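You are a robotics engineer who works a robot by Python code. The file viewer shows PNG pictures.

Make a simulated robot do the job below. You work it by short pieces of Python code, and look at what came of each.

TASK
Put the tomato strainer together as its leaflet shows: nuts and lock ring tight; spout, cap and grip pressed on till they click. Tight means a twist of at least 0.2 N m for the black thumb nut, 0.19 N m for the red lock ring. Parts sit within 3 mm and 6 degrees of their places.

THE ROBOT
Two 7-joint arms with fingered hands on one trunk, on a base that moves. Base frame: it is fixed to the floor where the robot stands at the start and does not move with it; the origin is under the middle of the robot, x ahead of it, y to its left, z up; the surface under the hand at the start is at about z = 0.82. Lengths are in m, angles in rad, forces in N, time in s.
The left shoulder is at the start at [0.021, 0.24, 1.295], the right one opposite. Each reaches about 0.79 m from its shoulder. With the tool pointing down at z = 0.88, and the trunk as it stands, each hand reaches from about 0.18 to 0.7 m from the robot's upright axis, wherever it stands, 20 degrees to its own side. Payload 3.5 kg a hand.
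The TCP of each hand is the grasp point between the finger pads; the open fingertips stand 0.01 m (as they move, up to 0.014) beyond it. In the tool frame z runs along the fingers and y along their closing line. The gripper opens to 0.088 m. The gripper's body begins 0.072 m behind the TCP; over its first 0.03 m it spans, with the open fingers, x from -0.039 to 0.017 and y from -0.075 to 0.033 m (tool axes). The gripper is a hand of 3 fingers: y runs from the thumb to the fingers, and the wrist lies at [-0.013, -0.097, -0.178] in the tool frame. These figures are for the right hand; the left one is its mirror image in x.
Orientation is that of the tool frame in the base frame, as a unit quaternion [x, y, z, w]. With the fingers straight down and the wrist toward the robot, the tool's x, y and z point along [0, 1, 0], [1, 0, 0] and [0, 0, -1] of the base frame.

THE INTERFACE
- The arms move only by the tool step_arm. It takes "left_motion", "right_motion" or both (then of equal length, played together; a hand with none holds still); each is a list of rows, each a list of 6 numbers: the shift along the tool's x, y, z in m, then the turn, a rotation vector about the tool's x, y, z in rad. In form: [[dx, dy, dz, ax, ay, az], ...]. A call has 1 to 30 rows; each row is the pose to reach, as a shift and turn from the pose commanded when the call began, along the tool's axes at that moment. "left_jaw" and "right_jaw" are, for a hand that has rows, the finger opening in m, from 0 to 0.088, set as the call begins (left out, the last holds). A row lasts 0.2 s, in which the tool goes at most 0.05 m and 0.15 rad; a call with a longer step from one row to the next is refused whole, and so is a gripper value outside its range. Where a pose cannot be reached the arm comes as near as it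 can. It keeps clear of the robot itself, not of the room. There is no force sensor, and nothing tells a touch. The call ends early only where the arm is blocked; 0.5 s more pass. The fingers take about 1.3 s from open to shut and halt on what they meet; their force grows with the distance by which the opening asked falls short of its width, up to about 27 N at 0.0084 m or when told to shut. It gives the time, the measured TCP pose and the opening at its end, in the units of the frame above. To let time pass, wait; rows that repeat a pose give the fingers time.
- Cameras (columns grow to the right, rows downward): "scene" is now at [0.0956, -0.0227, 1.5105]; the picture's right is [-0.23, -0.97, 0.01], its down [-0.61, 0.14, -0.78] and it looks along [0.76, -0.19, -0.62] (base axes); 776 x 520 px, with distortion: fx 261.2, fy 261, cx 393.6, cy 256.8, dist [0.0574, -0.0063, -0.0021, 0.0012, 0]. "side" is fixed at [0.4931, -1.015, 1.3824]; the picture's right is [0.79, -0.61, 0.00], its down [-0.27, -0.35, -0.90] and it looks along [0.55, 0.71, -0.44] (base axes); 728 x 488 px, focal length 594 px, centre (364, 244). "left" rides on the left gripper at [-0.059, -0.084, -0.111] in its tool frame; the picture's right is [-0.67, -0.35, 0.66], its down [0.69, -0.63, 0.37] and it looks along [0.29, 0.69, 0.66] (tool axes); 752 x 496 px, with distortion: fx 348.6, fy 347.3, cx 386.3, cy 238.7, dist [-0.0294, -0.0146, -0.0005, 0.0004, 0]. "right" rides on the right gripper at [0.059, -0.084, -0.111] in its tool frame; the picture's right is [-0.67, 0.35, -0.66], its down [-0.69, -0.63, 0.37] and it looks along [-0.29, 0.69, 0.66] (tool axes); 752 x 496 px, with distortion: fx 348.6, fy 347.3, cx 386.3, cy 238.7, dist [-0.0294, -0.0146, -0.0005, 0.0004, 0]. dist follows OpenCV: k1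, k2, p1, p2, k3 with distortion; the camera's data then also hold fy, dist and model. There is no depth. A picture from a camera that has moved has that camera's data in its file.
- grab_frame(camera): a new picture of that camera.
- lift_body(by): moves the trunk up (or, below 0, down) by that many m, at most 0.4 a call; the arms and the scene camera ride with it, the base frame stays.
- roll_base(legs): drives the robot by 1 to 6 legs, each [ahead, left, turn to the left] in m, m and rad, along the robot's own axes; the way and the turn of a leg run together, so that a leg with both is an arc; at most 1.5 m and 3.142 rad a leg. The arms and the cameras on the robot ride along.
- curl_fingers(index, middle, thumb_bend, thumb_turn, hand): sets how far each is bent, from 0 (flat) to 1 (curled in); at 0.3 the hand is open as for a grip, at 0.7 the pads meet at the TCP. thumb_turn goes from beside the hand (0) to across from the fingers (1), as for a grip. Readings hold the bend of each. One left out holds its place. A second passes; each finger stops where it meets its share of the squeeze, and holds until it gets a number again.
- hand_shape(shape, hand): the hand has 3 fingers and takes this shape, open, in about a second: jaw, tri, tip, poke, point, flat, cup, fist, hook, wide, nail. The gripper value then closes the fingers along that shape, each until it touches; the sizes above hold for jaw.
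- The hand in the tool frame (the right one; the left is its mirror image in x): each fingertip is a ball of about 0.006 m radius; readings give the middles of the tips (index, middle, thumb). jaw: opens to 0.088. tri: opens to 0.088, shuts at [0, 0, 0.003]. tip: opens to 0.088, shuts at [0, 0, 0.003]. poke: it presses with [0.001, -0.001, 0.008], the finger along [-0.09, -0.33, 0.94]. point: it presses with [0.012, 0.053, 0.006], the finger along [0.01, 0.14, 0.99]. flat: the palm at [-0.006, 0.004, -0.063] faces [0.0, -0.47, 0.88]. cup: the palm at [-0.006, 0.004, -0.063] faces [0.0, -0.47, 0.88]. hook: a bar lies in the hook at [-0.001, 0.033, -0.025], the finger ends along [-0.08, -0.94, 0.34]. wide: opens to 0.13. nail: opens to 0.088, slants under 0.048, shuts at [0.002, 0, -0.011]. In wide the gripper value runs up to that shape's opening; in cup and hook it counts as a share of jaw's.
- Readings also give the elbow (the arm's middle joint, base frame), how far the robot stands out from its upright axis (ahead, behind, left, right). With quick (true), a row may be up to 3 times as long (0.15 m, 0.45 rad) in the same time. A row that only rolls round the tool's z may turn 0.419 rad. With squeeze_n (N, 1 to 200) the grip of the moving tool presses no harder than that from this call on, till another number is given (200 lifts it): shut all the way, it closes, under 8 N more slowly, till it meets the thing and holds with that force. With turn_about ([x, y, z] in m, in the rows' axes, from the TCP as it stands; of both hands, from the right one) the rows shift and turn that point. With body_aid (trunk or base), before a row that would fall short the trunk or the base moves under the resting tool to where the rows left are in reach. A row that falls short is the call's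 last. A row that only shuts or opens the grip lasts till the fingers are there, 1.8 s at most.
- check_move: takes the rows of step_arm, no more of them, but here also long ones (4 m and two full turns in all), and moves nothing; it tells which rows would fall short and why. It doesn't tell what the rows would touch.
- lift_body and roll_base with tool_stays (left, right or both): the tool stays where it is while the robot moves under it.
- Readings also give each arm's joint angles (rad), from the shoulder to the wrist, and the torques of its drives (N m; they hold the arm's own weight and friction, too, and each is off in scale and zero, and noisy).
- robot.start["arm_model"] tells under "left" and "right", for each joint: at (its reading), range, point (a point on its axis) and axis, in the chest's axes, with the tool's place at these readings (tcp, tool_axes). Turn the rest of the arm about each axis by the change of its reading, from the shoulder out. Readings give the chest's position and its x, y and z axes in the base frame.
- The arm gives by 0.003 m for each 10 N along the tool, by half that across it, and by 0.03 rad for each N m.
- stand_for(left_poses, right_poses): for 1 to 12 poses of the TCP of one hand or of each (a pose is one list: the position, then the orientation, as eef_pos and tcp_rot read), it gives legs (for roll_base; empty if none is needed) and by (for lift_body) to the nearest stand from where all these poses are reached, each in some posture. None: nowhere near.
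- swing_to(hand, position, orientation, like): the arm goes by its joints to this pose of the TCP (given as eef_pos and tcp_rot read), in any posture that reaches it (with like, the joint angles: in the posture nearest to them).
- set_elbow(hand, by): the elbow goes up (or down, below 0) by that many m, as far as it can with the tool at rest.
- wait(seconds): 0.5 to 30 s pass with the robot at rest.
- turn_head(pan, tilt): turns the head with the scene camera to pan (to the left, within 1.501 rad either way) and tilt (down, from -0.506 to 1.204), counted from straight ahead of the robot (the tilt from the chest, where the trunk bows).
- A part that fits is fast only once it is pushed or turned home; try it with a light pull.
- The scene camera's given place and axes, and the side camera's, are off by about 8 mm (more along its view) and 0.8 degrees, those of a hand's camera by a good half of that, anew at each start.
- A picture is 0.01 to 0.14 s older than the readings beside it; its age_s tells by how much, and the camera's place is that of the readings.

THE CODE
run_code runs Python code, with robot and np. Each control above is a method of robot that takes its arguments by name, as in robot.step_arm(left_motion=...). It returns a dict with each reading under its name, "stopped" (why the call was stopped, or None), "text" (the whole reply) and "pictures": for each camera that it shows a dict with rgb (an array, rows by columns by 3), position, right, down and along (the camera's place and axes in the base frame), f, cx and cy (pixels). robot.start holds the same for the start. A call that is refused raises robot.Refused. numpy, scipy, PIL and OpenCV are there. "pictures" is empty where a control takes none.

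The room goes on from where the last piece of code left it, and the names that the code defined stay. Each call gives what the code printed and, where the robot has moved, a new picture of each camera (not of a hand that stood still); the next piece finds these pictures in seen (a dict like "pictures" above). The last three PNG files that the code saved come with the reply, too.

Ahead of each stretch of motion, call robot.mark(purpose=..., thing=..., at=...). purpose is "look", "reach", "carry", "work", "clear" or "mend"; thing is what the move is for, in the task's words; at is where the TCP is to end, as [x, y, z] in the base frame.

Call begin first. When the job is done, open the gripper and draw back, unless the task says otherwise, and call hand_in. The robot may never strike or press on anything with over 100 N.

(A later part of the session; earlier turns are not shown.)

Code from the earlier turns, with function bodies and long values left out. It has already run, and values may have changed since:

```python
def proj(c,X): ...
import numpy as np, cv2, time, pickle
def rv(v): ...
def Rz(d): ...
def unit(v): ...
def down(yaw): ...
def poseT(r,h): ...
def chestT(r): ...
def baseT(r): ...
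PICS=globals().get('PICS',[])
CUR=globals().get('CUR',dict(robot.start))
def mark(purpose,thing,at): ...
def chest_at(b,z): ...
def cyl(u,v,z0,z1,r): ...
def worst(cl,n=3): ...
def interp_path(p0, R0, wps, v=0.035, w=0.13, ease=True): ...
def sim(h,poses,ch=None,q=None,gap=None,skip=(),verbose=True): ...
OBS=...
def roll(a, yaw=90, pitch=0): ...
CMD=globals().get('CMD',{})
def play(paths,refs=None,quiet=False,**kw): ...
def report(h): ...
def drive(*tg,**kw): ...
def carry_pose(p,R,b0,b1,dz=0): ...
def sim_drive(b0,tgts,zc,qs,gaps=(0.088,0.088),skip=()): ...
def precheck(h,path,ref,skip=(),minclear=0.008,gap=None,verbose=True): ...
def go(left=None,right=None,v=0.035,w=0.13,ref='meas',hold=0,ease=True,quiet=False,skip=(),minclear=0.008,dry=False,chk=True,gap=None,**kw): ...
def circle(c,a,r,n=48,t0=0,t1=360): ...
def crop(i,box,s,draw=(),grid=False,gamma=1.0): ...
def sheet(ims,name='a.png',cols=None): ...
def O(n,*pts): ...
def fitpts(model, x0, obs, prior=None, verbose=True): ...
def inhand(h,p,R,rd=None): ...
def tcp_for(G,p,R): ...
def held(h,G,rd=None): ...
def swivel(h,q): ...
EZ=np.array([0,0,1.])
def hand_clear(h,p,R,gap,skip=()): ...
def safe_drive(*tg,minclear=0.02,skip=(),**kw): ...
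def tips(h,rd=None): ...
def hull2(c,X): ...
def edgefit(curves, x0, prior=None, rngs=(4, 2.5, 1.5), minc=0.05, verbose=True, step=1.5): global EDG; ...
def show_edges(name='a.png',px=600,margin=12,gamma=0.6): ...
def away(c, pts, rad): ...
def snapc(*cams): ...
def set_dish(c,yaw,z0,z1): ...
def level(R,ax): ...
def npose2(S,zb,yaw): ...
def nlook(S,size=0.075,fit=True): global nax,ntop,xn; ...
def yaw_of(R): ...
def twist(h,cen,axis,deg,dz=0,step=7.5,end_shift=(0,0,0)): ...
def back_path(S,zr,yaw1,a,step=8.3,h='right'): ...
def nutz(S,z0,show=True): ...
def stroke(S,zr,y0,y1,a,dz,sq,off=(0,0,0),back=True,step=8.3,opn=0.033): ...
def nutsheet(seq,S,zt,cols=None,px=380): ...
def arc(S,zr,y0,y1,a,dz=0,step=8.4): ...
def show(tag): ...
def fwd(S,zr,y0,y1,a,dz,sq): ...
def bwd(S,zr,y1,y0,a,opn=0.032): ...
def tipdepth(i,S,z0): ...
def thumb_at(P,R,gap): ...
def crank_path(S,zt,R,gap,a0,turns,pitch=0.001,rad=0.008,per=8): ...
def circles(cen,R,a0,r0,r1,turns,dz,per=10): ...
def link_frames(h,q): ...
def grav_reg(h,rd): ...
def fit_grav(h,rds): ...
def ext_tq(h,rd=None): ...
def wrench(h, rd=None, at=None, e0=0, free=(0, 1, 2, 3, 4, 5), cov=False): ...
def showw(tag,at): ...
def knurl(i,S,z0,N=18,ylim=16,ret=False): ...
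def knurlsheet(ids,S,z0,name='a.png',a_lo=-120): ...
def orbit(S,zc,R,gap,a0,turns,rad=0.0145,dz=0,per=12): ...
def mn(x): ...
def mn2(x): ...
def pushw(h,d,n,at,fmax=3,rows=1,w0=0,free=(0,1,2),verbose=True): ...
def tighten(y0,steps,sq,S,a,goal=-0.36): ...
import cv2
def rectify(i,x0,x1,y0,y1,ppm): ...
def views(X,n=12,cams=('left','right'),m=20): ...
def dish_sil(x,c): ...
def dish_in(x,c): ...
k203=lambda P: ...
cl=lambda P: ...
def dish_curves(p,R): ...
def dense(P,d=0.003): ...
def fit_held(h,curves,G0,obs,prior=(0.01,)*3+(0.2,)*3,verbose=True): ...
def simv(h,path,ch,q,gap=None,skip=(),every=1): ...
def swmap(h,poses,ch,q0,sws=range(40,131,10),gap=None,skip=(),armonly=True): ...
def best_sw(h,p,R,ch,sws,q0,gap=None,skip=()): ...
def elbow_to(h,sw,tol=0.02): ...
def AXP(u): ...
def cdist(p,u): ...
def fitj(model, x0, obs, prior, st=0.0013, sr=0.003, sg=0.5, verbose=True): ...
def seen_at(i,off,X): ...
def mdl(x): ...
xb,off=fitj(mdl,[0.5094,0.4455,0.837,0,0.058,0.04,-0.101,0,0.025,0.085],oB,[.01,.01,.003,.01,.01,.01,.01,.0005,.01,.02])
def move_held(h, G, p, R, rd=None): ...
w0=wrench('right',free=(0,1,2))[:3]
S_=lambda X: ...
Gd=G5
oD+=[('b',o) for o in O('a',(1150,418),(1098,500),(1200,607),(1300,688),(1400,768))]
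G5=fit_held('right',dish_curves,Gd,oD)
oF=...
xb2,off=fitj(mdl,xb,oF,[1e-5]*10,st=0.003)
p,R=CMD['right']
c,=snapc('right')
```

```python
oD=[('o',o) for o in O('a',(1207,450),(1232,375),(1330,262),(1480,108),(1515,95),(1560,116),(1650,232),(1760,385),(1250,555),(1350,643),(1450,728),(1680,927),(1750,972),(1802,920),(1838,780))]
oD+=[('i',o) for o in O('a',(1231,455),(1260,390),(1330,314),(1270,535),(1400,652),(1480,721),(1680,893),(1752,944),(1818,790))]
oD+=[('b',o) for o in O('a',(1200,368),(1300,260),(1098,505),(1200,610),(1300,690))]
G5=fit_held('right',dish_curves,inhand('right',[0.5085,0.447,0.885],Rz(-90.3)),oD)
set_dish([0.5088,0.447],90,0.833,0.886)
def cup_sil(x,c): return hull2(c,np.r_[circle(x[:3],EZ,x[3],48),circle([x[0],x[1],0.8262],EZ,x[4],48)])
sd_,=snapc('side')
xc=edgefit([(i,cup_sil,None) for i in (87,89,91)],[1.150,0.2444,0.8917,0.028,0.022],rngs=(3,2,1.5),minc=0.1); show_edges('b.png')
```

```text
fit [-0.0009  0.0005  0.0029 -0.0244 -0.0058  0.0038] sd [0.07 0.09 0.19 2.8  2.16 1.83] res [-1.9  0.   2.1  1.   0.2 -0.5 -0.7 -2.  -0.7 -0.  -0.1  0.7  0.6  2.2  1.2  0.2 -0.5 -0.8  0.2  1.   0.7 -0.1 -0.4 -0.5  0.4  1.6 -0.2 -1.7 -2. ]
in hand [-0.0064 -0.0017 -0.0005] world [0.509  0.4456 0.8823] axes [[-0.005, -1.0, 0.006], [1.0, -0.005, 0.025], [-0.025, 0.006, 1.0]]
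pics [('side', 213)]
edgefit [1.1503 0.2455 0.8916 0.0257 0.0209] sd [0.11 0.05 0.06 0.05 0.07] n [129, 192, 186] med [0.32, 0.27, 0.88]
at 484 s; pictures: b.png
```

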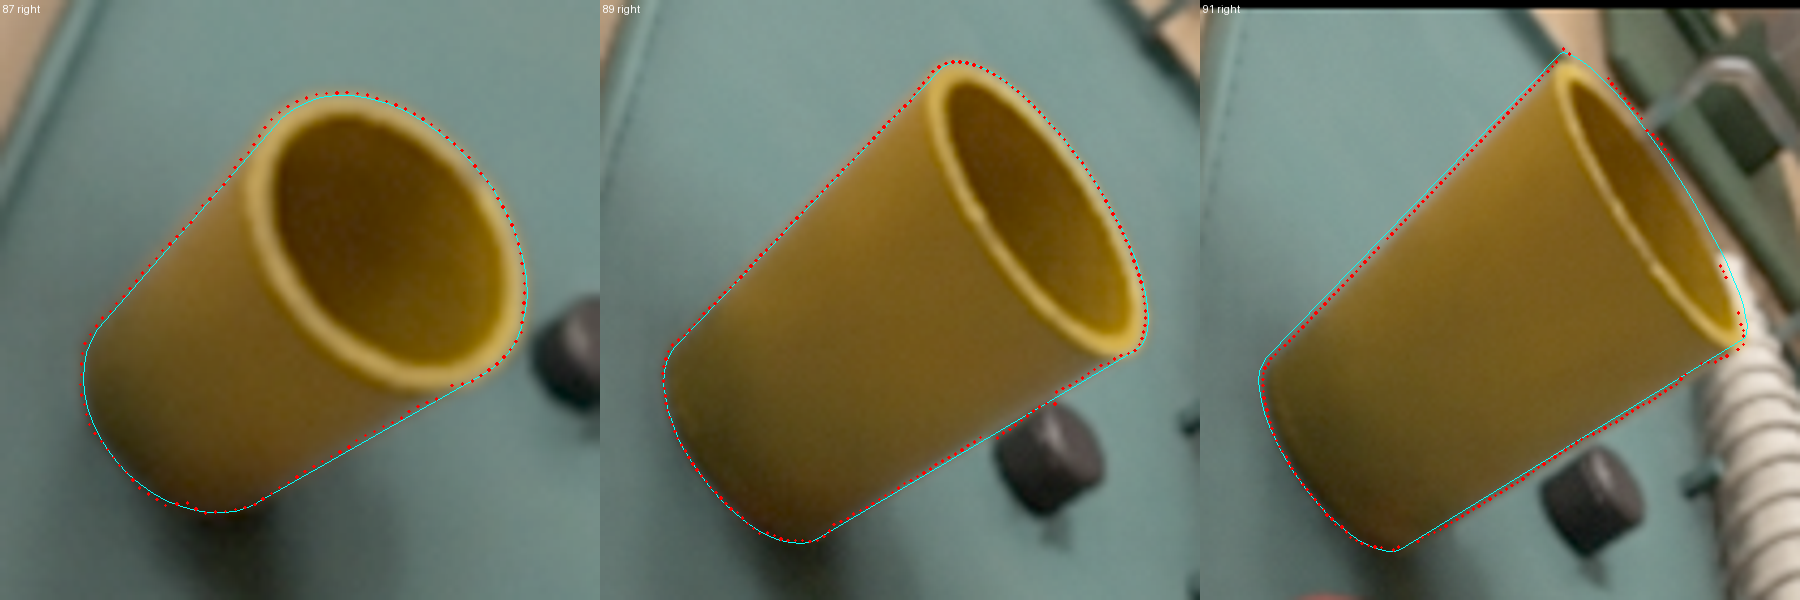

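```python
Cc=np.array([1.1503,0.2453,0.8912]); OBS['cup']=cyl(Cc[0],Cc[1],0.82,0.8912,0.0257)
pP=Cc-[0,0,0.011]; pS=np.array([0.409,0.447,0.833+0.065-0.011])
qs=np.array([-0.3,0.8,0.3,1.6,0.8,-1.4,1.3])
print('pick')
for U in (1.15,1.25,1.35,1.42):
    ch=chest_at([U,-0.122,180],1.38)
    print(U,[(y,best_sw('right',pP,down(y),ch,(30,50,70,90),qs,0.07)) for y in (90,110,130,150,180)])
print('place')
for U in (0.5,0.58,0.66,0.74):
    ch=chest_at([U,-0.122,180],1.38)
    print(U,[(y,best_sw('right',pS,down(y),ch,(70,85,100),qs,0.07)) for y in (70,90,110,130)])
for y in (70,90,110,130): print(y,worst(hand_clear('right',pS,down(y),0.075)))
p,R=CMD['right']
wps=[(p+[-0.005,0.012,0.018],R),(p+[-0.04,0.012,0.045],Rz(5)@R),(np.array([0.43,0.46,1.01]),roll(12,35)),(np.array([0.30,0.47,1.10]),roll(5,85))]
_=simv('right',interp_path(p,R,wps,0.02),chestT(CUR),np.array(CUR['right_joint angles']),gap=0.104,every=2)
```

```text
pick
1.15 [(90, (0.02, 96, 'j2')), (110, (0.02, 105, 'j2')), (130, (0.02, 102, 'j2')), (150, (0.02, 93, 'j2')), (180, (0.11, 90, 'j1'))]
1.25 [(90, (0.41, 30, 'j1')), (110, (0.39, 90, 'j4')), (130, (0.25, 90, 'j1')), (150, (0.22, 69, 'j1')), (180, (0.27, 69, 'j1'))]
1.35 [(90, (0.48, 30, 'j7')), (110, (0.52, 51, 'j4')), (130, (0.49, 51, 'j4')), (150, (0.49, 69, 'j4')), (180, (0.52, 90, 'j1'))]
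1.42 [(90, (0.45, 30, 'j7')), (110, (0.67, 30, 'j4')), (130, (0.62, 30, 'j4')), (150, (0.61, 51, 'j4')), (180, (0.57, 90, 'j4'))]
place
0.5 [(70, (0.28, 99, 'j7')), (90, (0.29, 99, 'j1')), (110, (0.3, 99, 'j1')), (130, (0.28, 99, 'j1'))]
0.58 [(70, (0.3, 84, 'j7')), (90, (0.33, 99, 'j7')), (110, (0.39, 99, 'j1')), (130, (0.38, 99, 'j1'))]
0.66 [(70, (0.29, 69, 'j7')), (90, (0.34, 99, 'j7')), (110, (0.41, 99, 'j7')), (130, (0.35, 99, 'j1'))]
0.74 [(70, (0.3, 84, 'j7')), (90, (0.33, 99, 'j7')), (110, (0.41, 99, 'j7')), (130, (0.34, 99, 'j4'))]
70 dishB/finger 26 dishC0/finger 28 dishA/finger 39
90 dishB/finger 40 dishC0/finger 41 gbase/finger 47
110 dishB/thumb 35 dishC1/thumb 36 gbase/finger 47
130 dishB/thumb 22 dishC1/thumb 25 dishA/thumb 35
0 [0.511 0.456 0.888] e 0.000 [-0.67  0.58  0.71  1.16  1.   -1.89  2.54] m j7 0.46 sw 75 hTube/finger 5 dishB/thumb 5
2 [0.489 0.463 0.913] e 0.000 [-0.68  0.58  0.73  1.29  1.05 -2.02  2.6 ] m j7 0.40 sw 72 hTube/finger 6 dishB/finger 17
4 [0.465 0.463 0.942] e 0.000 [-0.73  0.57  0.73  1.47  1.1  -2.13  2.6 ] m j7 0.40 sw 72 hTube/finger 26 dishA/finger 45
6 [0.448 0.461 0.975] e 0.000 [-0.81  0.58  0.72  1.67  1.12 -2.16  2.51] m j1 0.34 sw 75 hTube/finger 45 hCollar/finger 66
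8 [0.431 0.46  1.009] e 0.000 [-0.89  0.6   0.73  1.83  1.14 -2.16  2.39] m j1 0.27 sw 78 hTube/finger 69 leaflet/fore 87
10 [0.4   0.462 1.03 ] e 0.000 [-0.93  0.62  0.72  1.96  1.1  -2.08  2.26] m j1 0.22 sw 78 leaflet/fore 103 hTube/finger 110
12 [0.37  0.465 1.052] e 0.000 [-0.97  0.65  0.74  2.06  1.07 -1.98  2.11] m j1 0.18 sw 81 leaflet/upper 116 wall/finger 141
14 [0.339 0.467 1.073] e 0.000 [-1.    0.68  0.76  2.14  1.05 -1.87  1.95] m j1 0.15 sw 81 leaflet/upper 127 wall/finger 137
16 [0.308 0.469 1.095] e 0.000 [-1.02  0.71  0.8   2.2   1.05 -1.75  1.77] m j1 0.13 sw 81 wall/finger 136 leaflet/upper 136
17 [0.3  0.47 1.1 ] e 0.000 [-1.03  0.72  0.81  2.21  1.05 -1.71  1.72] m j1 0.12 sw 81 wall/finger 136 leaflet/upper 138
at 484 s; pictures: none, as the robot has not moved
```

```python
wps=[(p+[-0.006,0.016,0.017],R),(p+[-0.045,0.016,0.04],Rz(5)@R)]
path=interp_path(p,R,wps,0.016)[:-1]
w2=[wps[-1],(np.array([0.41,0.46,1.01]),roll(12,38)),(np.array([0.22,0.45,1.10]),roll(4,92))]
path+=interp_path(*path[-1],w2,0.035,0.14)
precheck('right',path,CMD['right'],minclear=0.003,gap=0.104)
play({'right':path})
mark('reach','yellow cup',pP)
b1=np.array([1.36,-0.122,180.])
safe_drive(b1); report('right')
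p,R=CMD['right']
RG=down(125)
wps=[(pP+[0.02,0.03,0.14],roll(0,120)),(pP+[0,0,0.07],RG)]
go(right=wps,ref='cmd',right_jaw=0.074)
c,=snapc('right')
xc=edgefit([(c['id'],cup_sil,away(c,tips('right'),0.018))],[*Cc,0.0257,0.0209],prior=[.01,.01,.002,.001,.001],rngs=(5,3,2,1.5),minc=0.1); show_edges('b.png')
```

```text
right n 18 err 0.0000 margin j4 0.24 | q [-0.87  0.82  0.68  2.27  1.08 -1.86  1.84] elb [0.495 0.259 1.265] | dishB/thumb 4 hTube/finger 6 dishA/finger 14 dishC3/finger 16
right t 488.6 [0.2187 0.4507 1.1048] dp [-1.3  0.7  4.8] dr [2. 1. 5.] gap 0.1053 elb [0.492 0.26  1.263] q [-0.87  0.82  0.7   2.28  1.1  -1.88  1.84] chz 1.378
drive left fridge/finger 90 wallR/upper 429 table/thumb 619
drive right hNeck/finger 62 hCollar/finger 96 hTube/finger 99
base margin -0.000
STOPPED roll_base stopped in leg 1: the robot was blocked (the scanner: something stands in the base's way); the commanded pose is now the measured one
base [  1.1909  -0.118  181.1779]
right t 497.9 [1.0603 0.4746 1.1044] dp [0. 0. 0.] dr [0. 0. 0.] gap 0.1053 elb [1.365 0.336 1.262] q [-0.87  0.82  0.7   2.28  1.1  -1.88  1.84] chz 1.379
right n 11 err 0.0671 margin j1 0.02 | q [-1.13 -0.38  0.23  2.39  0.23 -0.81  0.5 ] elb [ 1.403 -0.014  1.216] | cup/thumb 52 cap/finger 107 screen/thumb 114 tray/thumb 115
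Traceback (most recent call last):
  File "code220", line 13, in <module>
    go(right=wps,ref='cmd',right_jaw=0.074)
    ~~^^^^^^^^^^^^^^^^^^^^^^^^^^^^^^^^^^^^^
Unsafe: right hand would fall short: row 4, 5, 6, 7, 8, 9, 10, 11 (row 4: joint 1, 4 at its end (1 is at the shoulder); short by 0.012 m and 0.017 rad; another posture of the arm reaches the last pose; with body_aid the robot looks for a place from which the rows are in reach)
right fingertips at the last pose, as now bent (base frame): [[1.043, -0.488, 0.952], [1.057, -0.488, 0.95], [1.039, -0.603, 0.952]]
at 498 s; pictures: scene, right, left, side
```

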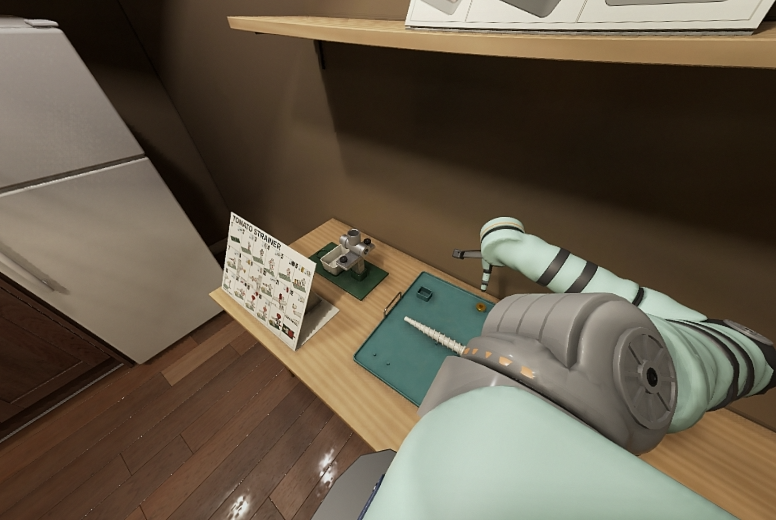

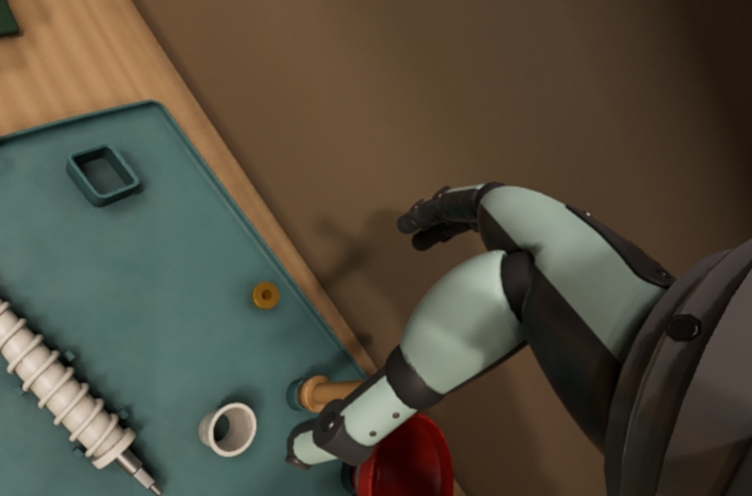

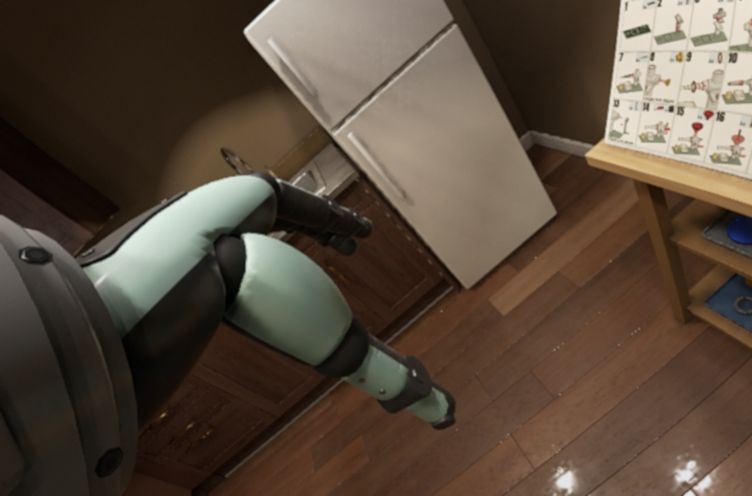

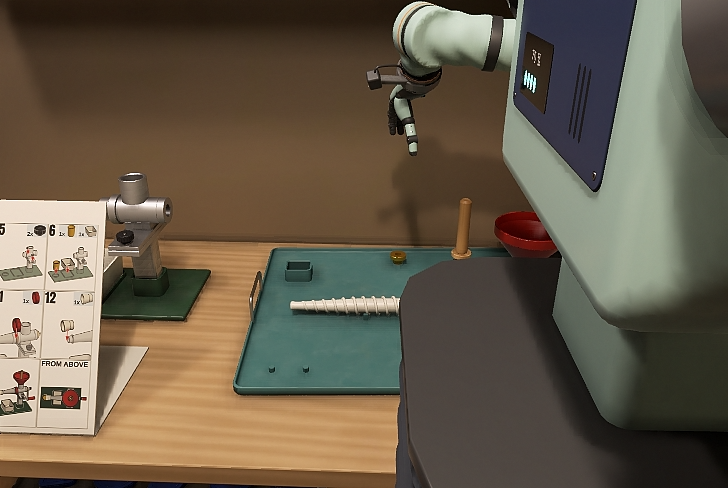

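```python
bs=[]
for c in PICS:
    try:
        b=np.round(baseT(c['rd']),2).tolist()
        if not bs or np.abs(np.array(b)-bs[-1][1]).max()>0.03: bs.append((c['id'],b))
    except Exception as e: pass
print(bs); print({k:v for k,v in CUR.items() if 'stand' in k})
Xb=np.array([1.65,-0.2,0.3])
res=[]
for c in PICS:
    d=Xb-c['position']
    if np.degrees(np.arccos(unit(d)@c['along']))<45: res.append((c['id'],c['cam'][0]))
print(res)
c=PICS[207]; sheet([crop(207,(330,330,660,496),3,gamma=0.5),crop(212,(330,330,660,496),3,gamma=0.5)],'a.png',1)
```

```text
[(0, [-0.0, 0.0, 39.37]), (5, [0.03, -0.42, 91.51]), (8, [0.42, -0.41, 89.91]), (19, [0.76, -0.13, 89.68]), (46, [0.68, -0.13, 90.13]), (87, [1.15, -0.21, 119.76]), (95, [0.92, -0.12, 179.8]), (102, [1.33, -0.13, 179.8]), (110, [0.95, -0.12, 180.55]), (184, [0.95, -0.12, 180.43]), (185, [0.95, -0.12, 180.55]), (207, [0.24, -0.15, 170.52])]
{'stands out': [0.541, 0.248, 0.585, 0.664]}
[(0, 's'), (3, 'r'), (4, 's'), (207, 'r'), (208, 'r'), (209, 'r'), (210, 'r'), (211, 'r'), (212, 'r')]
at 498 s; pictures: a.png
```

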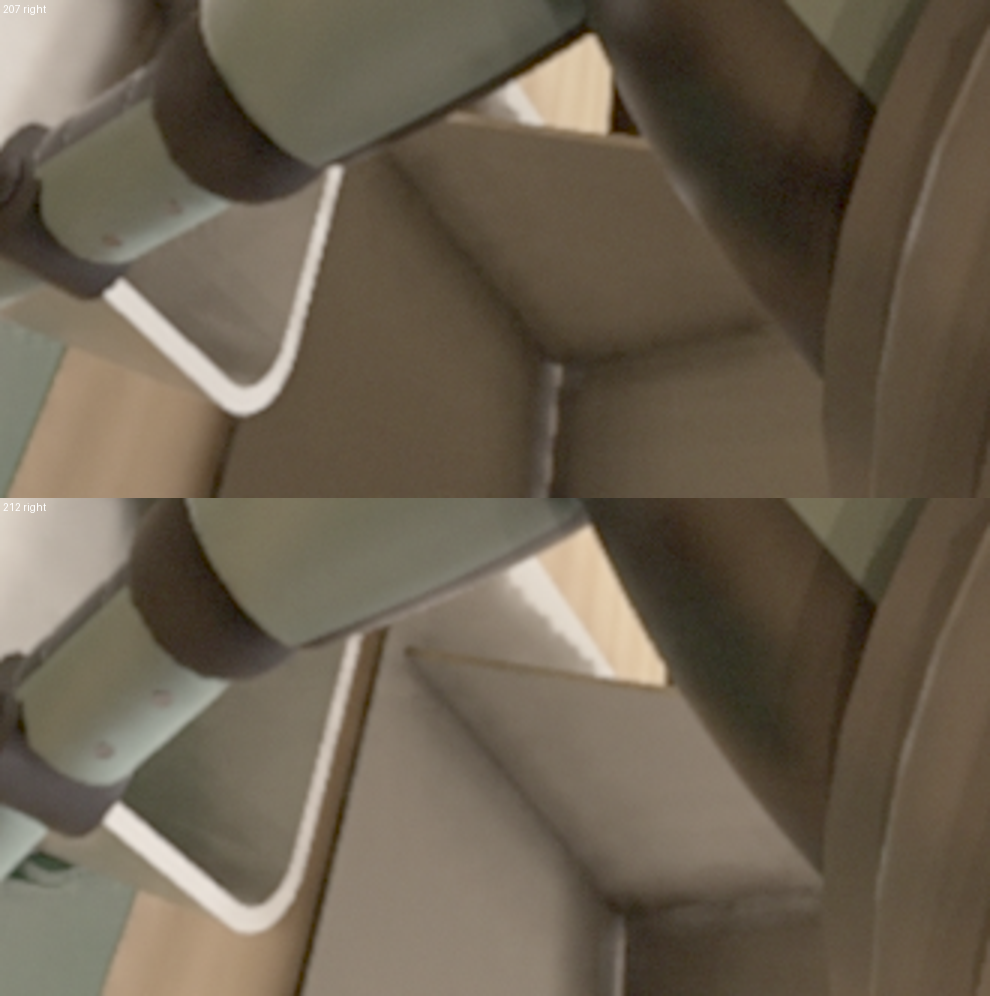

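```python
def vlim(hd): return -0.128-0.068*min(abs(np.sin(np.radians(2*hd)))/0.866,1.12)
r=drive(np.array([1.35,-0.14,180.])); assert not r['stopped']
RG=down(125)
wps=[(pP+[0.02,0.03,0.14],roll(0,120)),(pP+[0,0,0.07],RG)]
go(right=wps,ref='cmd',right_jaw=0.074)
c,=snapc('right')
xc=edgefit([(c['id'],cup_sil,away(c,tips('right'),0.018))],[*Cc,0.0257,0.0209],prior=[.01,.01,.002,.001,.001],rngs=(5,3,2,1.5),minc=0.1); show_edges('b.png')
```

```text
base [  1.3538  -0.1359 180.032 ]
right n 10 err 0.0000 margin j4 0.03 | q [-0.54  0.68 -0.24  2.27  0.34 -1.7   1.96] elb [1.481 0.277 1.167] | cup/finger 52 cap/finger 108 ring/thumb 110 tray/finger 114
right t 502.5 [1.1465 0.2423 0.9503] dp [-3.8 -3.   0.1] dr [-2. -7. -6.] gap 0.0719 elb [1.481 0.27  1.163] q [-0.55  0.66 -0.23  2.28  0.34 -1.72  1.95] chz 1.378
pics [('right', 214)]
edgefit [1.1492 0.2443 0.8913 0.0258 0.0213] sd [0.04 0.15 0.25 0.08 0.11] n [169] med [0.13]
at 503 s; pictures: scene, right, left, side, b.png
```

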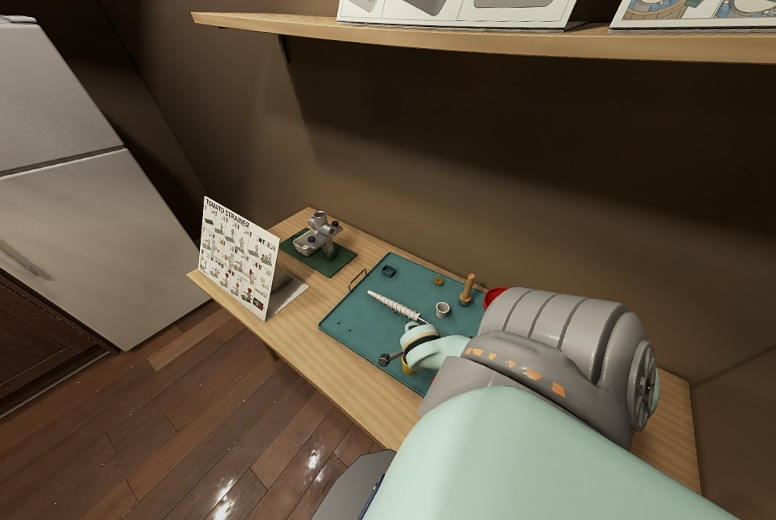

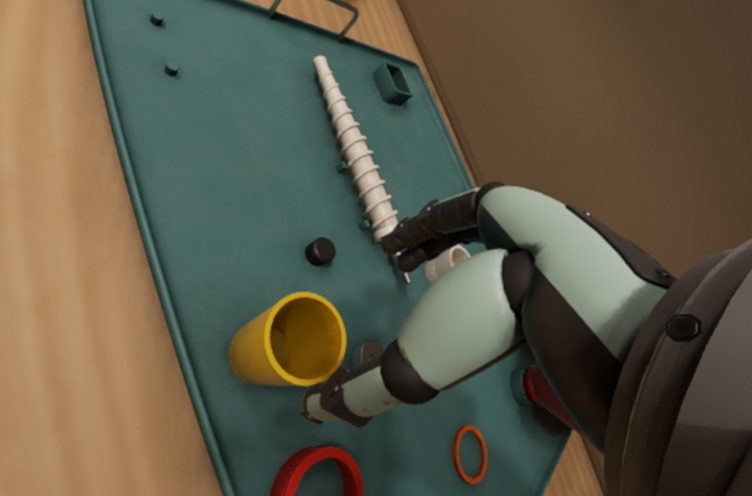

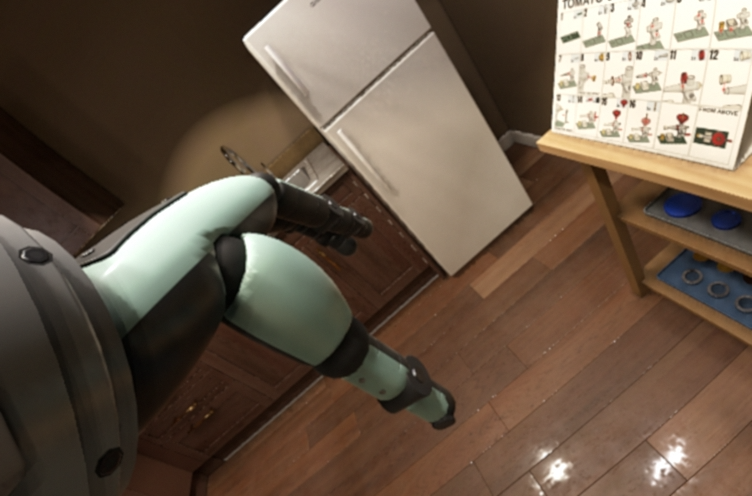

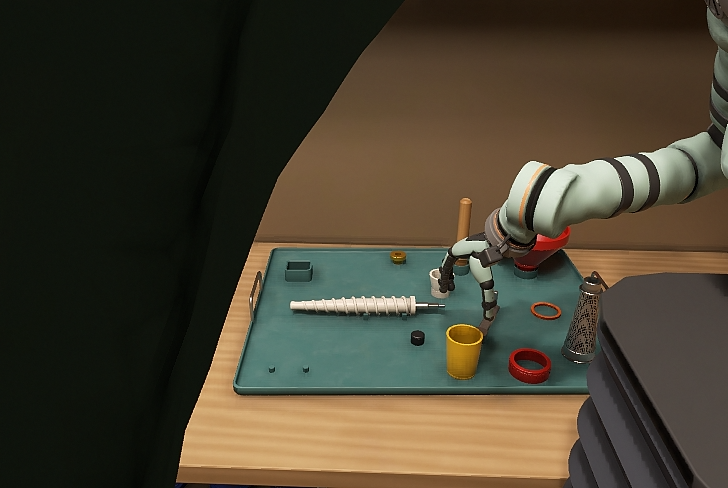

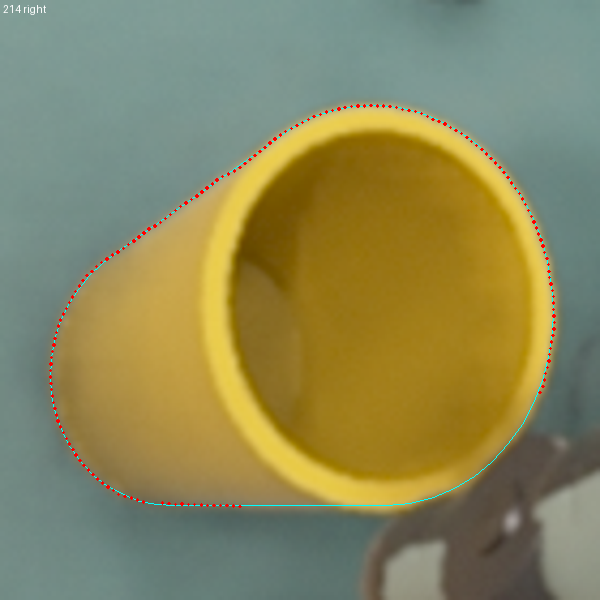

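```python
Cc=np.array([1.1492,0.2443,0.8913]); CM=dict(rt=0.0258,rb=0.0212,h=0.065)
def to_meas(h,p,R):
    # commanded pose that puts the measured pose at p,R
    t,T=poseT(CUR,h); c,C=CMD[h]; return c+(np.array(p)-t),R@T.T@C
pG=Cc-[0,0,0.013]-RG@[-0.001,0,0.003]
tg=to_meas('right',pG,RG); print(tg[0]-pG)
go(right=[(tg[0]+[0,0,0.025],tg[1]),tg],ref='cmd',v=0.02,skip=('cup',))
play({'right':[CMD['right']]*2},right_jaw=0.0,squeeze_n=10)
print(CUR['right_fingertips'],np.round(wrench('right',free=(0,1,2))[:3],1))
Gc=inhand('right',Cc,np.eye(3)); del OBS['cup']
mark('carry','yellow cup',pS)
p,R=CMD['right']
play({'right':[(p+[0,0,d],R) for d in (0.004,0.012,0.025,0.04)]})
c,=snapc('right'); print(CUR['right_fingertips'],np.round(wrench('right',free=(0,1,2))[:3],1))
def fit_axial(h,i,G0,sil,keep=None,prior=(0.005,)*3+(0.15,)*2,rngs=(5,3,2,1.5),minc=0.08,ax=2,verbose=True):
    # round part in the hand: position and two tilts; sil: list of f(p,R,c)->polygon
    rd=PICS[i]['rd']; o=[k for k in range(3) if k!=ax]
    def Gx(x): w=np.zeros(3); w[o]=x[3:5]; return G0[0]+x[:3],G0[1]@rv(w)
    x=edgefit([(i,(lambda x,c,f=f:f(*held(h,Gx(x),rd),c)),keep) for f in sil],np.zeros(5),prior=list(prior),rngs=rngs,minc=minc,verbose=verbose); G=Gx(x); p,R=held(h,G,rd)
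    if verbose: print('in hand',G[0],'world',p,'axis',np.round(R[:,ax],3))
    return G
cupS=[lambda p,R,c:hull2(c,np.r_[circle(p,R[:,2],CM['rt'],48),circle(p-R[:,2]*CM['h'],R[:,2],CM['rb'],48)]), lambda p,R,c:proj(c,circle(p,R[:,2],CM['rt']-0.0032,48))]
sheet([crop(c,(180,180,500,496),3,draw=[circle(held('right',Gc)[0],EZ,0.0258),circle(held('right',Gc)[0]-[0,0,0.065],EZ,0.0212)])],'a.png')
```

```text
[0.0034 0.004  0.0001]
right n 5 err 0.0000 margin j4 0.27 | q [-0.51  0.66 -0.35  2.03  0.15 -1.46  1.99] elb [1.47  0.271 1.159] | tray/finger 45 cap/finger 49 table/finger 52 ring/thumb 55
right t 504.5 [1.1486 0.2463 0.8789] dp [-3.2 -1.5 -2.5] dr [ -2.   1. -10.] gap 0.0719 elb [1.462 0.273 1.157] q [-0.5   0.66 -0.36  2.03  0.15 -1.47  2.01] chz 1.378
right t 506.2 [1.1488 0.2463 0.8789] dp [-3.1 -1.5 -2.5] dr [ -2.   1. -10.] gap 0.0435 elb [1.462 0.273 1.157] q [-0.5   0.66 -0.36  2.03  0.15 -1.47  2.01] chz 1.378
[[0.0045, 0.0276, 0.0031], [-0.0091, 0.0282, 0.0026], [0.0001, -0.0279, 0.0016]] [-0.   0.1  0.7]
right t 507.4 [1.1498 0.247  0.9191] dp [-2.  -0.7 -2.3] dr [-2.  1. -8.] gap 0.043 elb [1.477 0.276 1.168] q [-0.54  0.68 -0.29  2.18  0.25 -1.59  1.99] chz 1.378
pics [('right', 215)]
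[[0.0045, 0.0276, 0.0031], [-0.0091, 0.0282, 0.0026], [0.0001, -0.0279, 0.0016]] [-0.3  0.4  0.1]
at 507 s; pictures: scene, right, side, a.png
```

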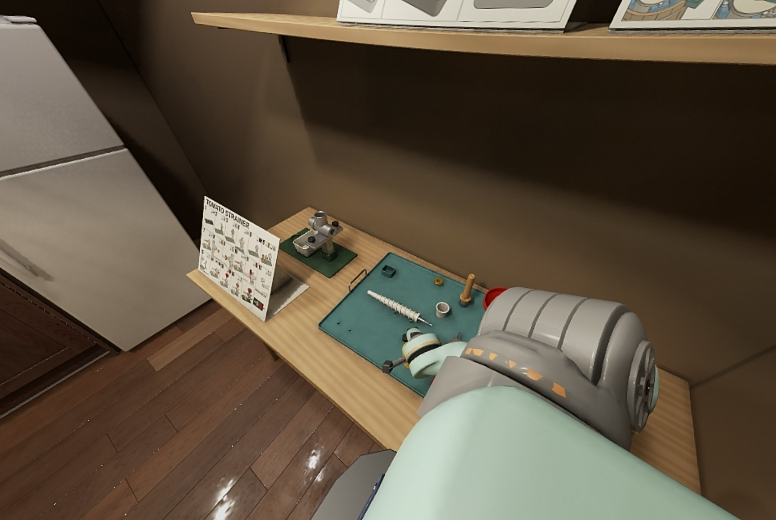

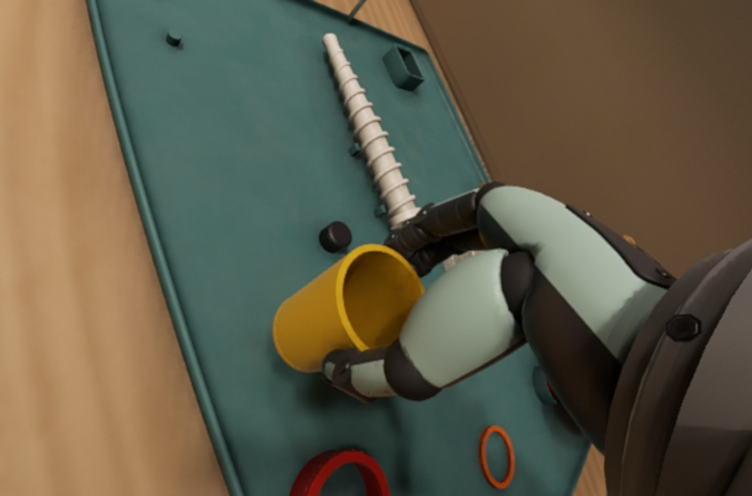

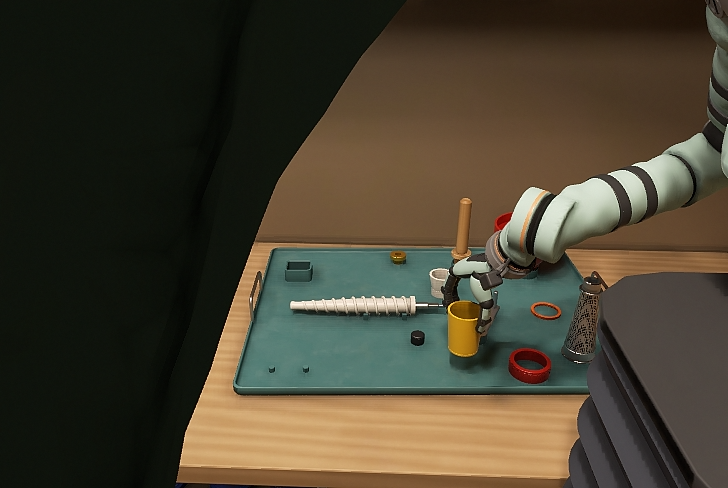

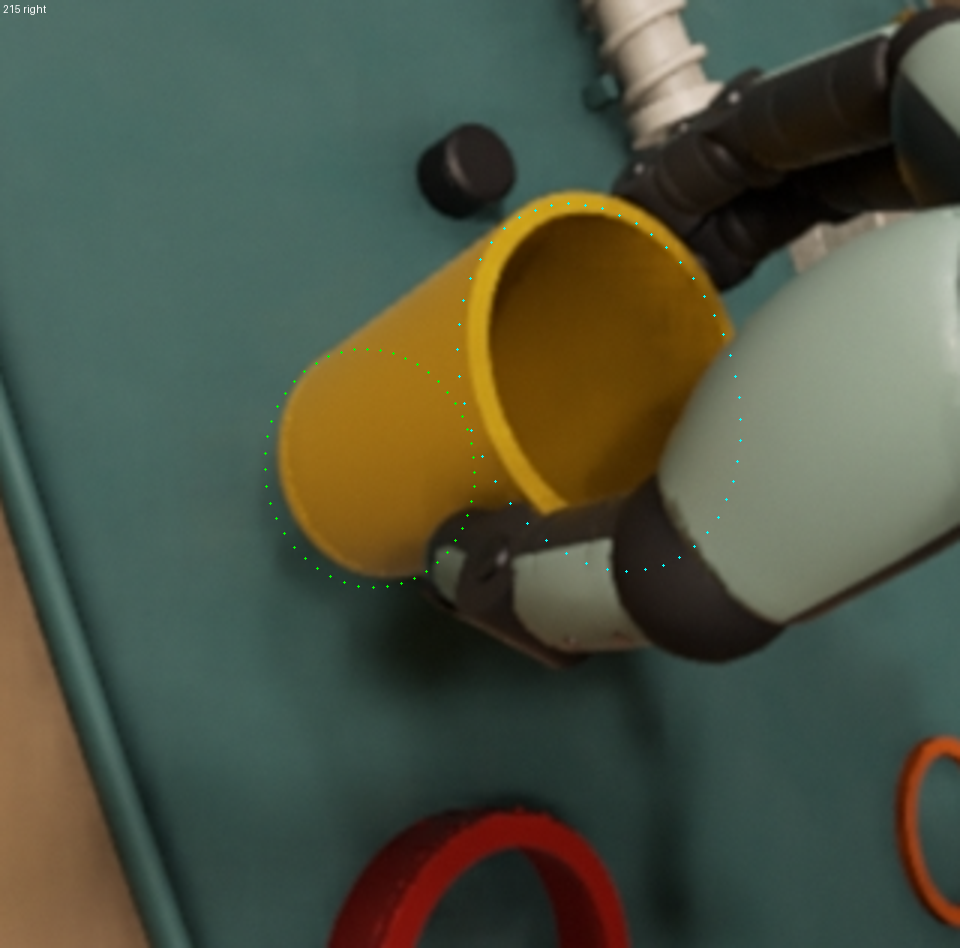

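```python
from matplotlib.path import Path as _P
```

```text
Traceback (most recent call last):
  File "code224", line 1, in <module>
    from matplotlib.path import Path as _P
ModuleNotFoundError: No module named 'matplotlib'
at 507 s; pictures: none, as the robot has not moved
```

```python
def handmask(i,grow=4):
    c=PICS[i]; h=c['cam']; rd=c['rd']; H,W=c['rgb'].shape[:2]; m=np.zeros((H,W),np.uint8); t,T=poseT(rd,h); ft=np.array(rd[h+'_fingertips']); sx=1 if h=='right' else -1
    poly=np.array([(384,372),(398,335),(415,300),(445,268),(485,248),(476,215),(480,185),(505,180),(752,180),(752,496),(600,496),(525,345),(470,370),(430,402),(395,398)])
    if h=='left': poly[:,0]=751-poly[:,0]
    cv2.fillPoly(m,[poly],1)
    def ball(X,r):
        X=t+T@X; d=np.linalg.norm(X-c['position']); u=proj(c,X); cv2.circle(m,(int(u[0]),int(u[1])),int(r/d*c['f']*1.08),1,-1)
    for k,tp in enumerate(ft):
        g=abs(tp[1]); kn=np.array([(0.010,-0.014,0)[k]*sx,(0.028+0.45*g) if k<2 else (-0.022-0.45*g),-0.045 if k<2 else -0.043])
        for s in np.linspace(0,1,10): ball(tp*(1-s)+kn*s+(np.array([0,-0.006,0])*np.sin(np.pi*min(1,s*1.2)) if k==2 else 0),(0.0075+0.004*s) if k<2 else (0.0095+0.003*s))
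    m=cv2.dilate(m,np.ones((2*grow+1,)*2,np.uint8))
    k=lambda P:m[np.clip(P[:,1].round().astype(int),0,H-1),np.clip(P[:,0].round().astype(int),0,W-1)]==0
    k.m=m; return k
Gc=fit_axial('right',215,Gc,cupS,handmask(215)); show_edges('b.png')
b0=baseT(CUR); b1=np.array([0.63,-0.133,180.]); ch=chest_at(b1,1.379)
pl,Rl=np.array([0.42,0.44,1.125]),down(108)
up,Ru=carry_pose(pl,Rl,b1,b0); p,R=CMD['right']
wps=[(p+[0,0.08,0.05],down(120)),(up,Ru)]
q,_,_,_=sim('right',interp_path(p,R,wps)); print(swivel('right',q))
sim_drive(b0,[b1],1.379,[np.array(CUR['left_joint angles']),q])
_=simv('right',interp_path(pl,Rl,[(pS+[0,0,0.03],down(100)),(pS,down(100))]),ch,q,every=2)
```

```text
edgefit [ 0.0007  0.0013 -0.0022  0.0171 -0.0032] sd [0.12 0.26 0.39 1.87 1.08] n [132, 62] med [0.1, 0.07]
in hand [ 0.0015 -0.0005 -0.0146] world [1.1496 0.2453 0.9339] axis [-0.004 -0.017  1.   ]
right n 10 err 0.0000 margin j4 0.24 | q [-0.7   1.08  0.58  2.22  1.2  -1.87  1.98] elb [1.472 0.363 1.287] | ring/thumb 91 cap/finger 92 tray/finger 93 table/finger 100
78
drive left wallR/upper 435 fridge/finger 520 table/thumb 630 leaflet/thumb 640
drive right hNeck/finger 82 hCollar/finger 117 hTube/finger 119 leaflet/thumb 140
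0 [0.419 0.441 1.108] e 0.000 [-0.67  1.08  0.48  2.18  1.14 -1.86  2.  ] m j4 0.33 sw 81 leaflet/cam 147 hTube/thumb 154
2 [0.416 0.443 1.04 ] e 0.000 [-0.59  0.99  0.27  2.06  0.92 -1.73  2.  ] m j4 0.45 sw 78 leaflet/cam 95 hTube/thumb 130
4 [0.412 0.445 0.972] e 0.000 [-0.5   0.91  0.11  1.89  0.72 -1.6   2.01] m j4 0.63 sw 78 leaflet/wrist 71 dishB/thumb 90
6 [0.409 0.447 0.904] e 0.000 [-0.4   0.83 -0.03  1.67  0.55 -1.44  2.01] m j1 0.75 sw 78 dishB/thumb 47 leaflet/fore 49
7 [0.409 0.447 0.887] e 0.000 [-0.38  0.81 -0.06  1.61  0.51 -1.38  2.01] m j1 0.77 sw 78 leaflet/fore 44 dishB/thumb 44
at 507 s; pictures: b.png
```

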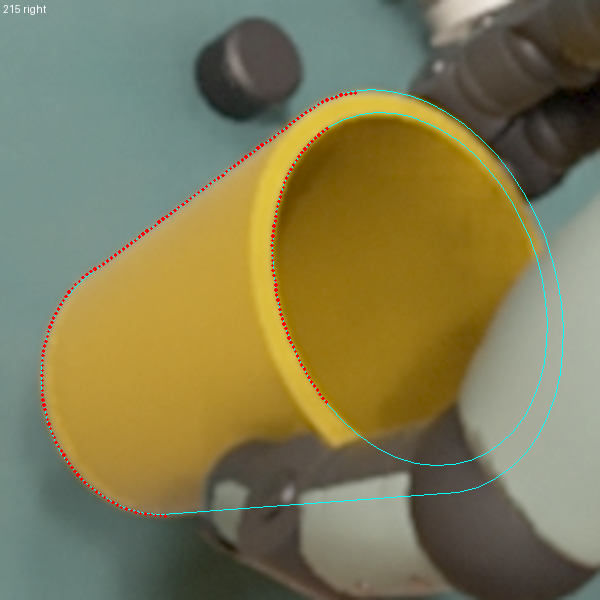

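```python
go(right=wps,ref='cmd')
elbow_to('right',80,tol=0.03)
r=safe_drive(b1); assert not r['stopped']
Rc=Rz(100-yaw_of(poseT(CUR,'right')[1]))@held('right',Gc)[1]; Rc=level(Rc,-EZ)
tg=tcp_for(Gc,[0.4095,0.4468,0.833+0.065+0.022],Rc)
go(right=[tg],ref='cmd')
c,=snapc('right'); i=c['id']
Gc=fit_axial('right',i,Gc,cupS,handmask(i)); show_edges('b.png')
M=mdl(xb)
sheet([crop(c,(130,200,430,496),3.2,draw=[M['ri'],dense(M['fr'])],gamma=0.6)],'a.png')
```

```text
right n 10 err 0.0000 margin j4 0.24 | q [-0.7   1.08  0.58  2.22  1.2  -1.87  1.98] elb [1.472 0.363 1.287] | ring/thumb 91 cap/finger 92 tray/finger 93 table/finger 100
right t 510.2 [1.1395 0.4355 1.123 ] dp [-3.7 -1.5 -2. ] dr [-2. -5.  0.] gap 0.0431 elb [1.469 0.363 1.281] q [-0.68  1.07  0.56  2.22  1.2  -1.89  1.98] chz 1.379
swivel now 78 elbow by 0.014
drive left wallR/upper 435 fridge/finger 521 table/thumb 629
drive right hNeck/finger 77 hCollar/finger 109 hTube/finger 112
base margin 0.005
base [  0.6257  -0.1317 179.9174]
right n 8 err 0.0000 margin j4 0.31 | q [-0.41  0.8   0.03  1.7   0.54 -1.41  1.98] elb [0.71  0.321 1.184] | dishB/thumb 46 leaflet/fore 50 dishC0/finger 51 dishC1/thumb 51
right t 517.0 [0.4088 0.4482 0.906 ] dp [-1.9  0.8  0.6] dr [ 1. -2.  1.] gap 0.0427 elb [0.709 0.323 1.189] q [-0.42  0.81  0.03  1.7   0.54 -1.41  1.97] chz 1.379
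pics [('right', 216)]
edgefit [-0.0003  0.0002 -0.0003 -0.0243  0.0144] sd [0.13 0.28 0.42 2.1  1.06] n [130, 60] med [0.14, 0.09]
in hand [ 0.0012 -0.0004 -0.0149] world [0.4088 0.4487 0.9203] axis [0.021 0.013 1.   ]
at 517 s; pictures: scene, right, left, side, b.png, a.png
```

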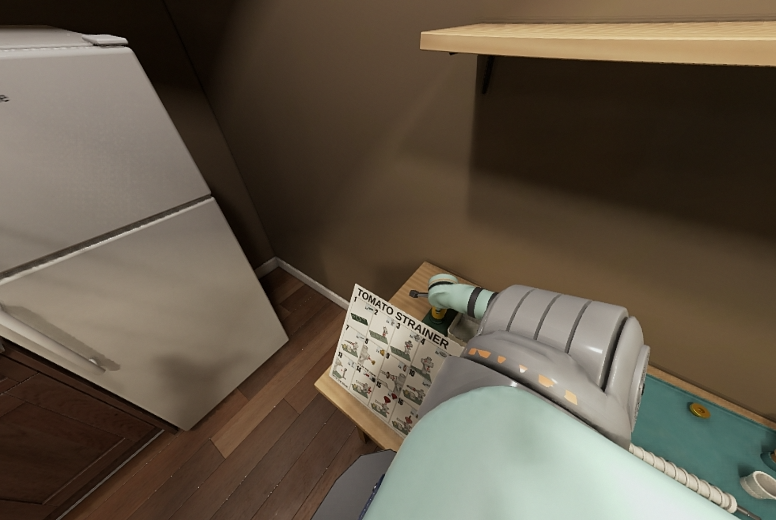

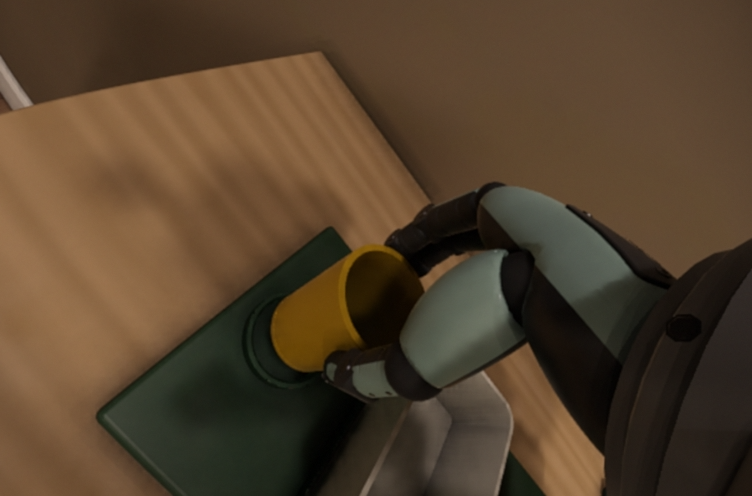

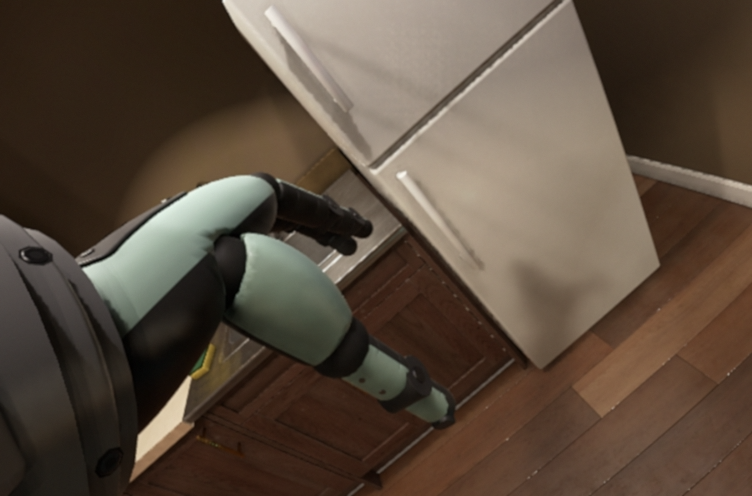

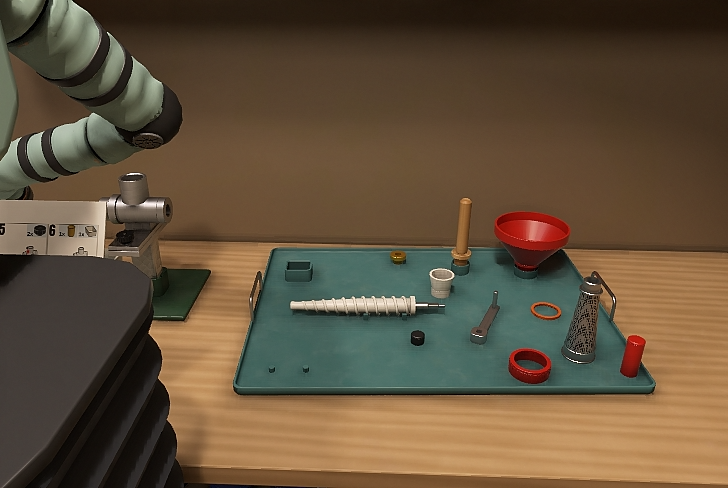

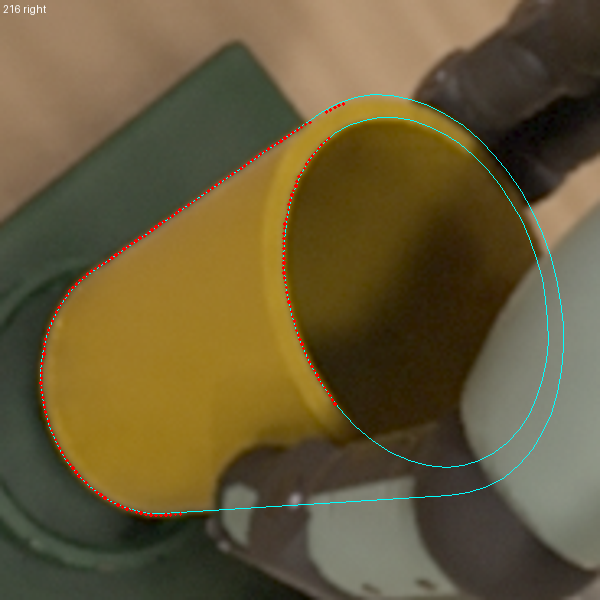

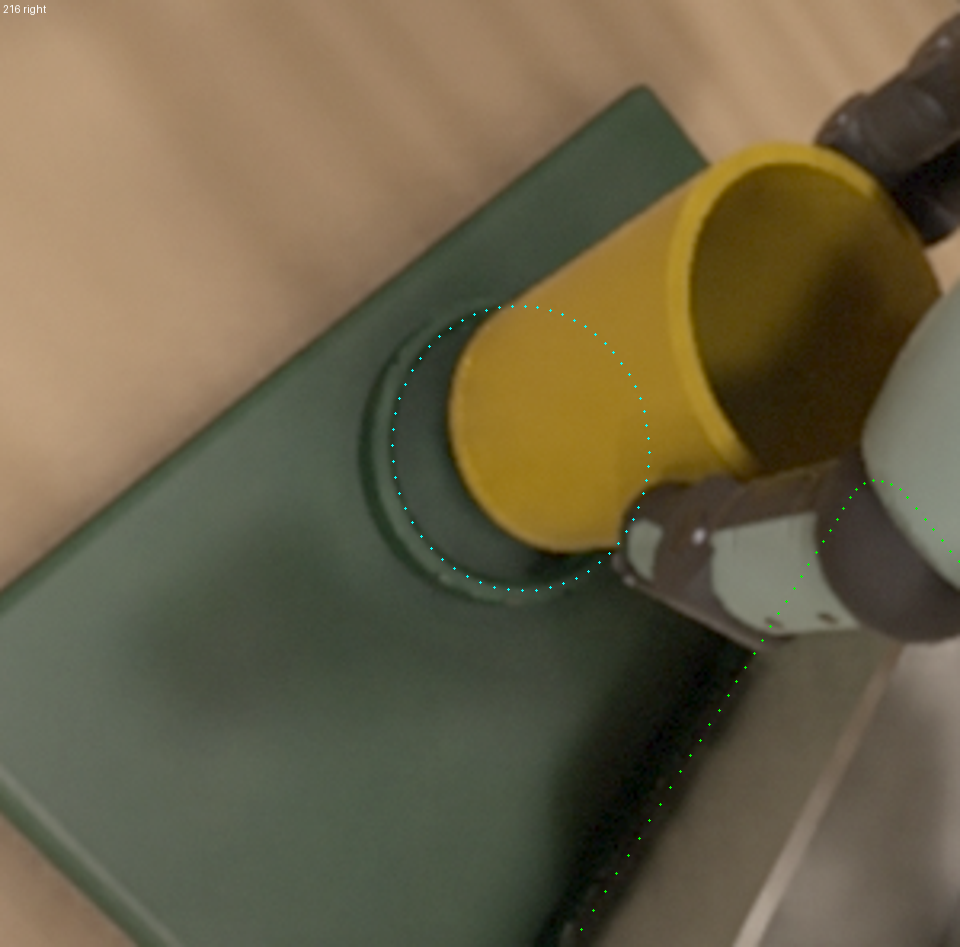

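```python
oR=[('ri',o) for o in O('a',(381,440),(392,378),(430,330),(480,307),(394,510),(442,572),(500,594),(560,590))]
x=fitpts(lambda x:dict(ri=cl(circle(x[:3],EZ,x[3],60))),[0.409,0.447,0.838,0.025],oR,prior=[0.01,0.01,0.0015,0.0003])
pc,Rc=held('right',Gc); Rc=level(Rc,-EZ)
tg=move_held('right',Gc,[x[0],x[1],x[2]+0.002+0.065],Rc); print(tg[0]-CMD['right'][0])
go(right=[tg],ref='cmd',v=0.008)
w0=wrench('right',free=(0,1,2))[:3]
pushw('right',[0,0,-0.0125],5,None,fmax=2.0,w0=w0)
c,=snapc('right'); i=c['id']
Gc=fit_axial('right',i,Gc,cupS,handmask(i))
sheet([crop(c,(200,220,430,420),4.2,draw=[circle(x[:3],EZ,0.025)],gamma=0.6)],'a.png')
```

```text
fit [0.4082 0.4466 0.8397 0.0256] sd [0.4  0.82 1.66 0.27] res [-0.3  0.9  0.5 -0.5 -0.3  0.1 -0.3  0.7]
[-0.0002 -0.0019 -0.0136]
right n 2 err 0.0000 margin j1 0.75 | q [-0.39  0.79 -0.    1.65  0.5  -1.41  1.98] elb [0.703 0.316 1.177] | leaflet/fore 42 dishB/thumb 44 dishC1/thumb 47 dishC0/finger 48
right t 517.7 [0.4087 0.447  0.8917] dp [-1.8  1.4 -0.1] dr [3. 2. 3.] gap 0.0427 elb [0.702 0.319 1.179] q [-0.39  0.78  0.    1.66  0.5  -1.41  1.98] chz 1.379
0 moved [ 0.1 -0.9 -0.2] F [-0.1  0.8 -1.1] gap 0.0426
1 moved [ 0.6 -0.1 -5.2] F [-0.5  0.6 -1. ] gap 0.0426
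2 moved [ 0.1 -0.  -6.4] F [-0.3  0.6 -0.6] gap 0.0426
3 moved [-0.5 -1.3 -7.2] F [-0.7  0.1 -5.1] gap 0.0426
pics [('right', 217)]
edgefit [ 0.0002  0.0003  0.0005  0.0097 -0.0028] sd [0.11 0.25 0.37 1.9  1.06] n [134, 61] med [0.13, 0.09]
in hand [ 0.0014 -0.0001 -0.0144] world [0.4067 0.4469 0.8991] axis [-0.004 -0.008  1.   ]
at 520 s; pictures: scene, right, side, a.png
```

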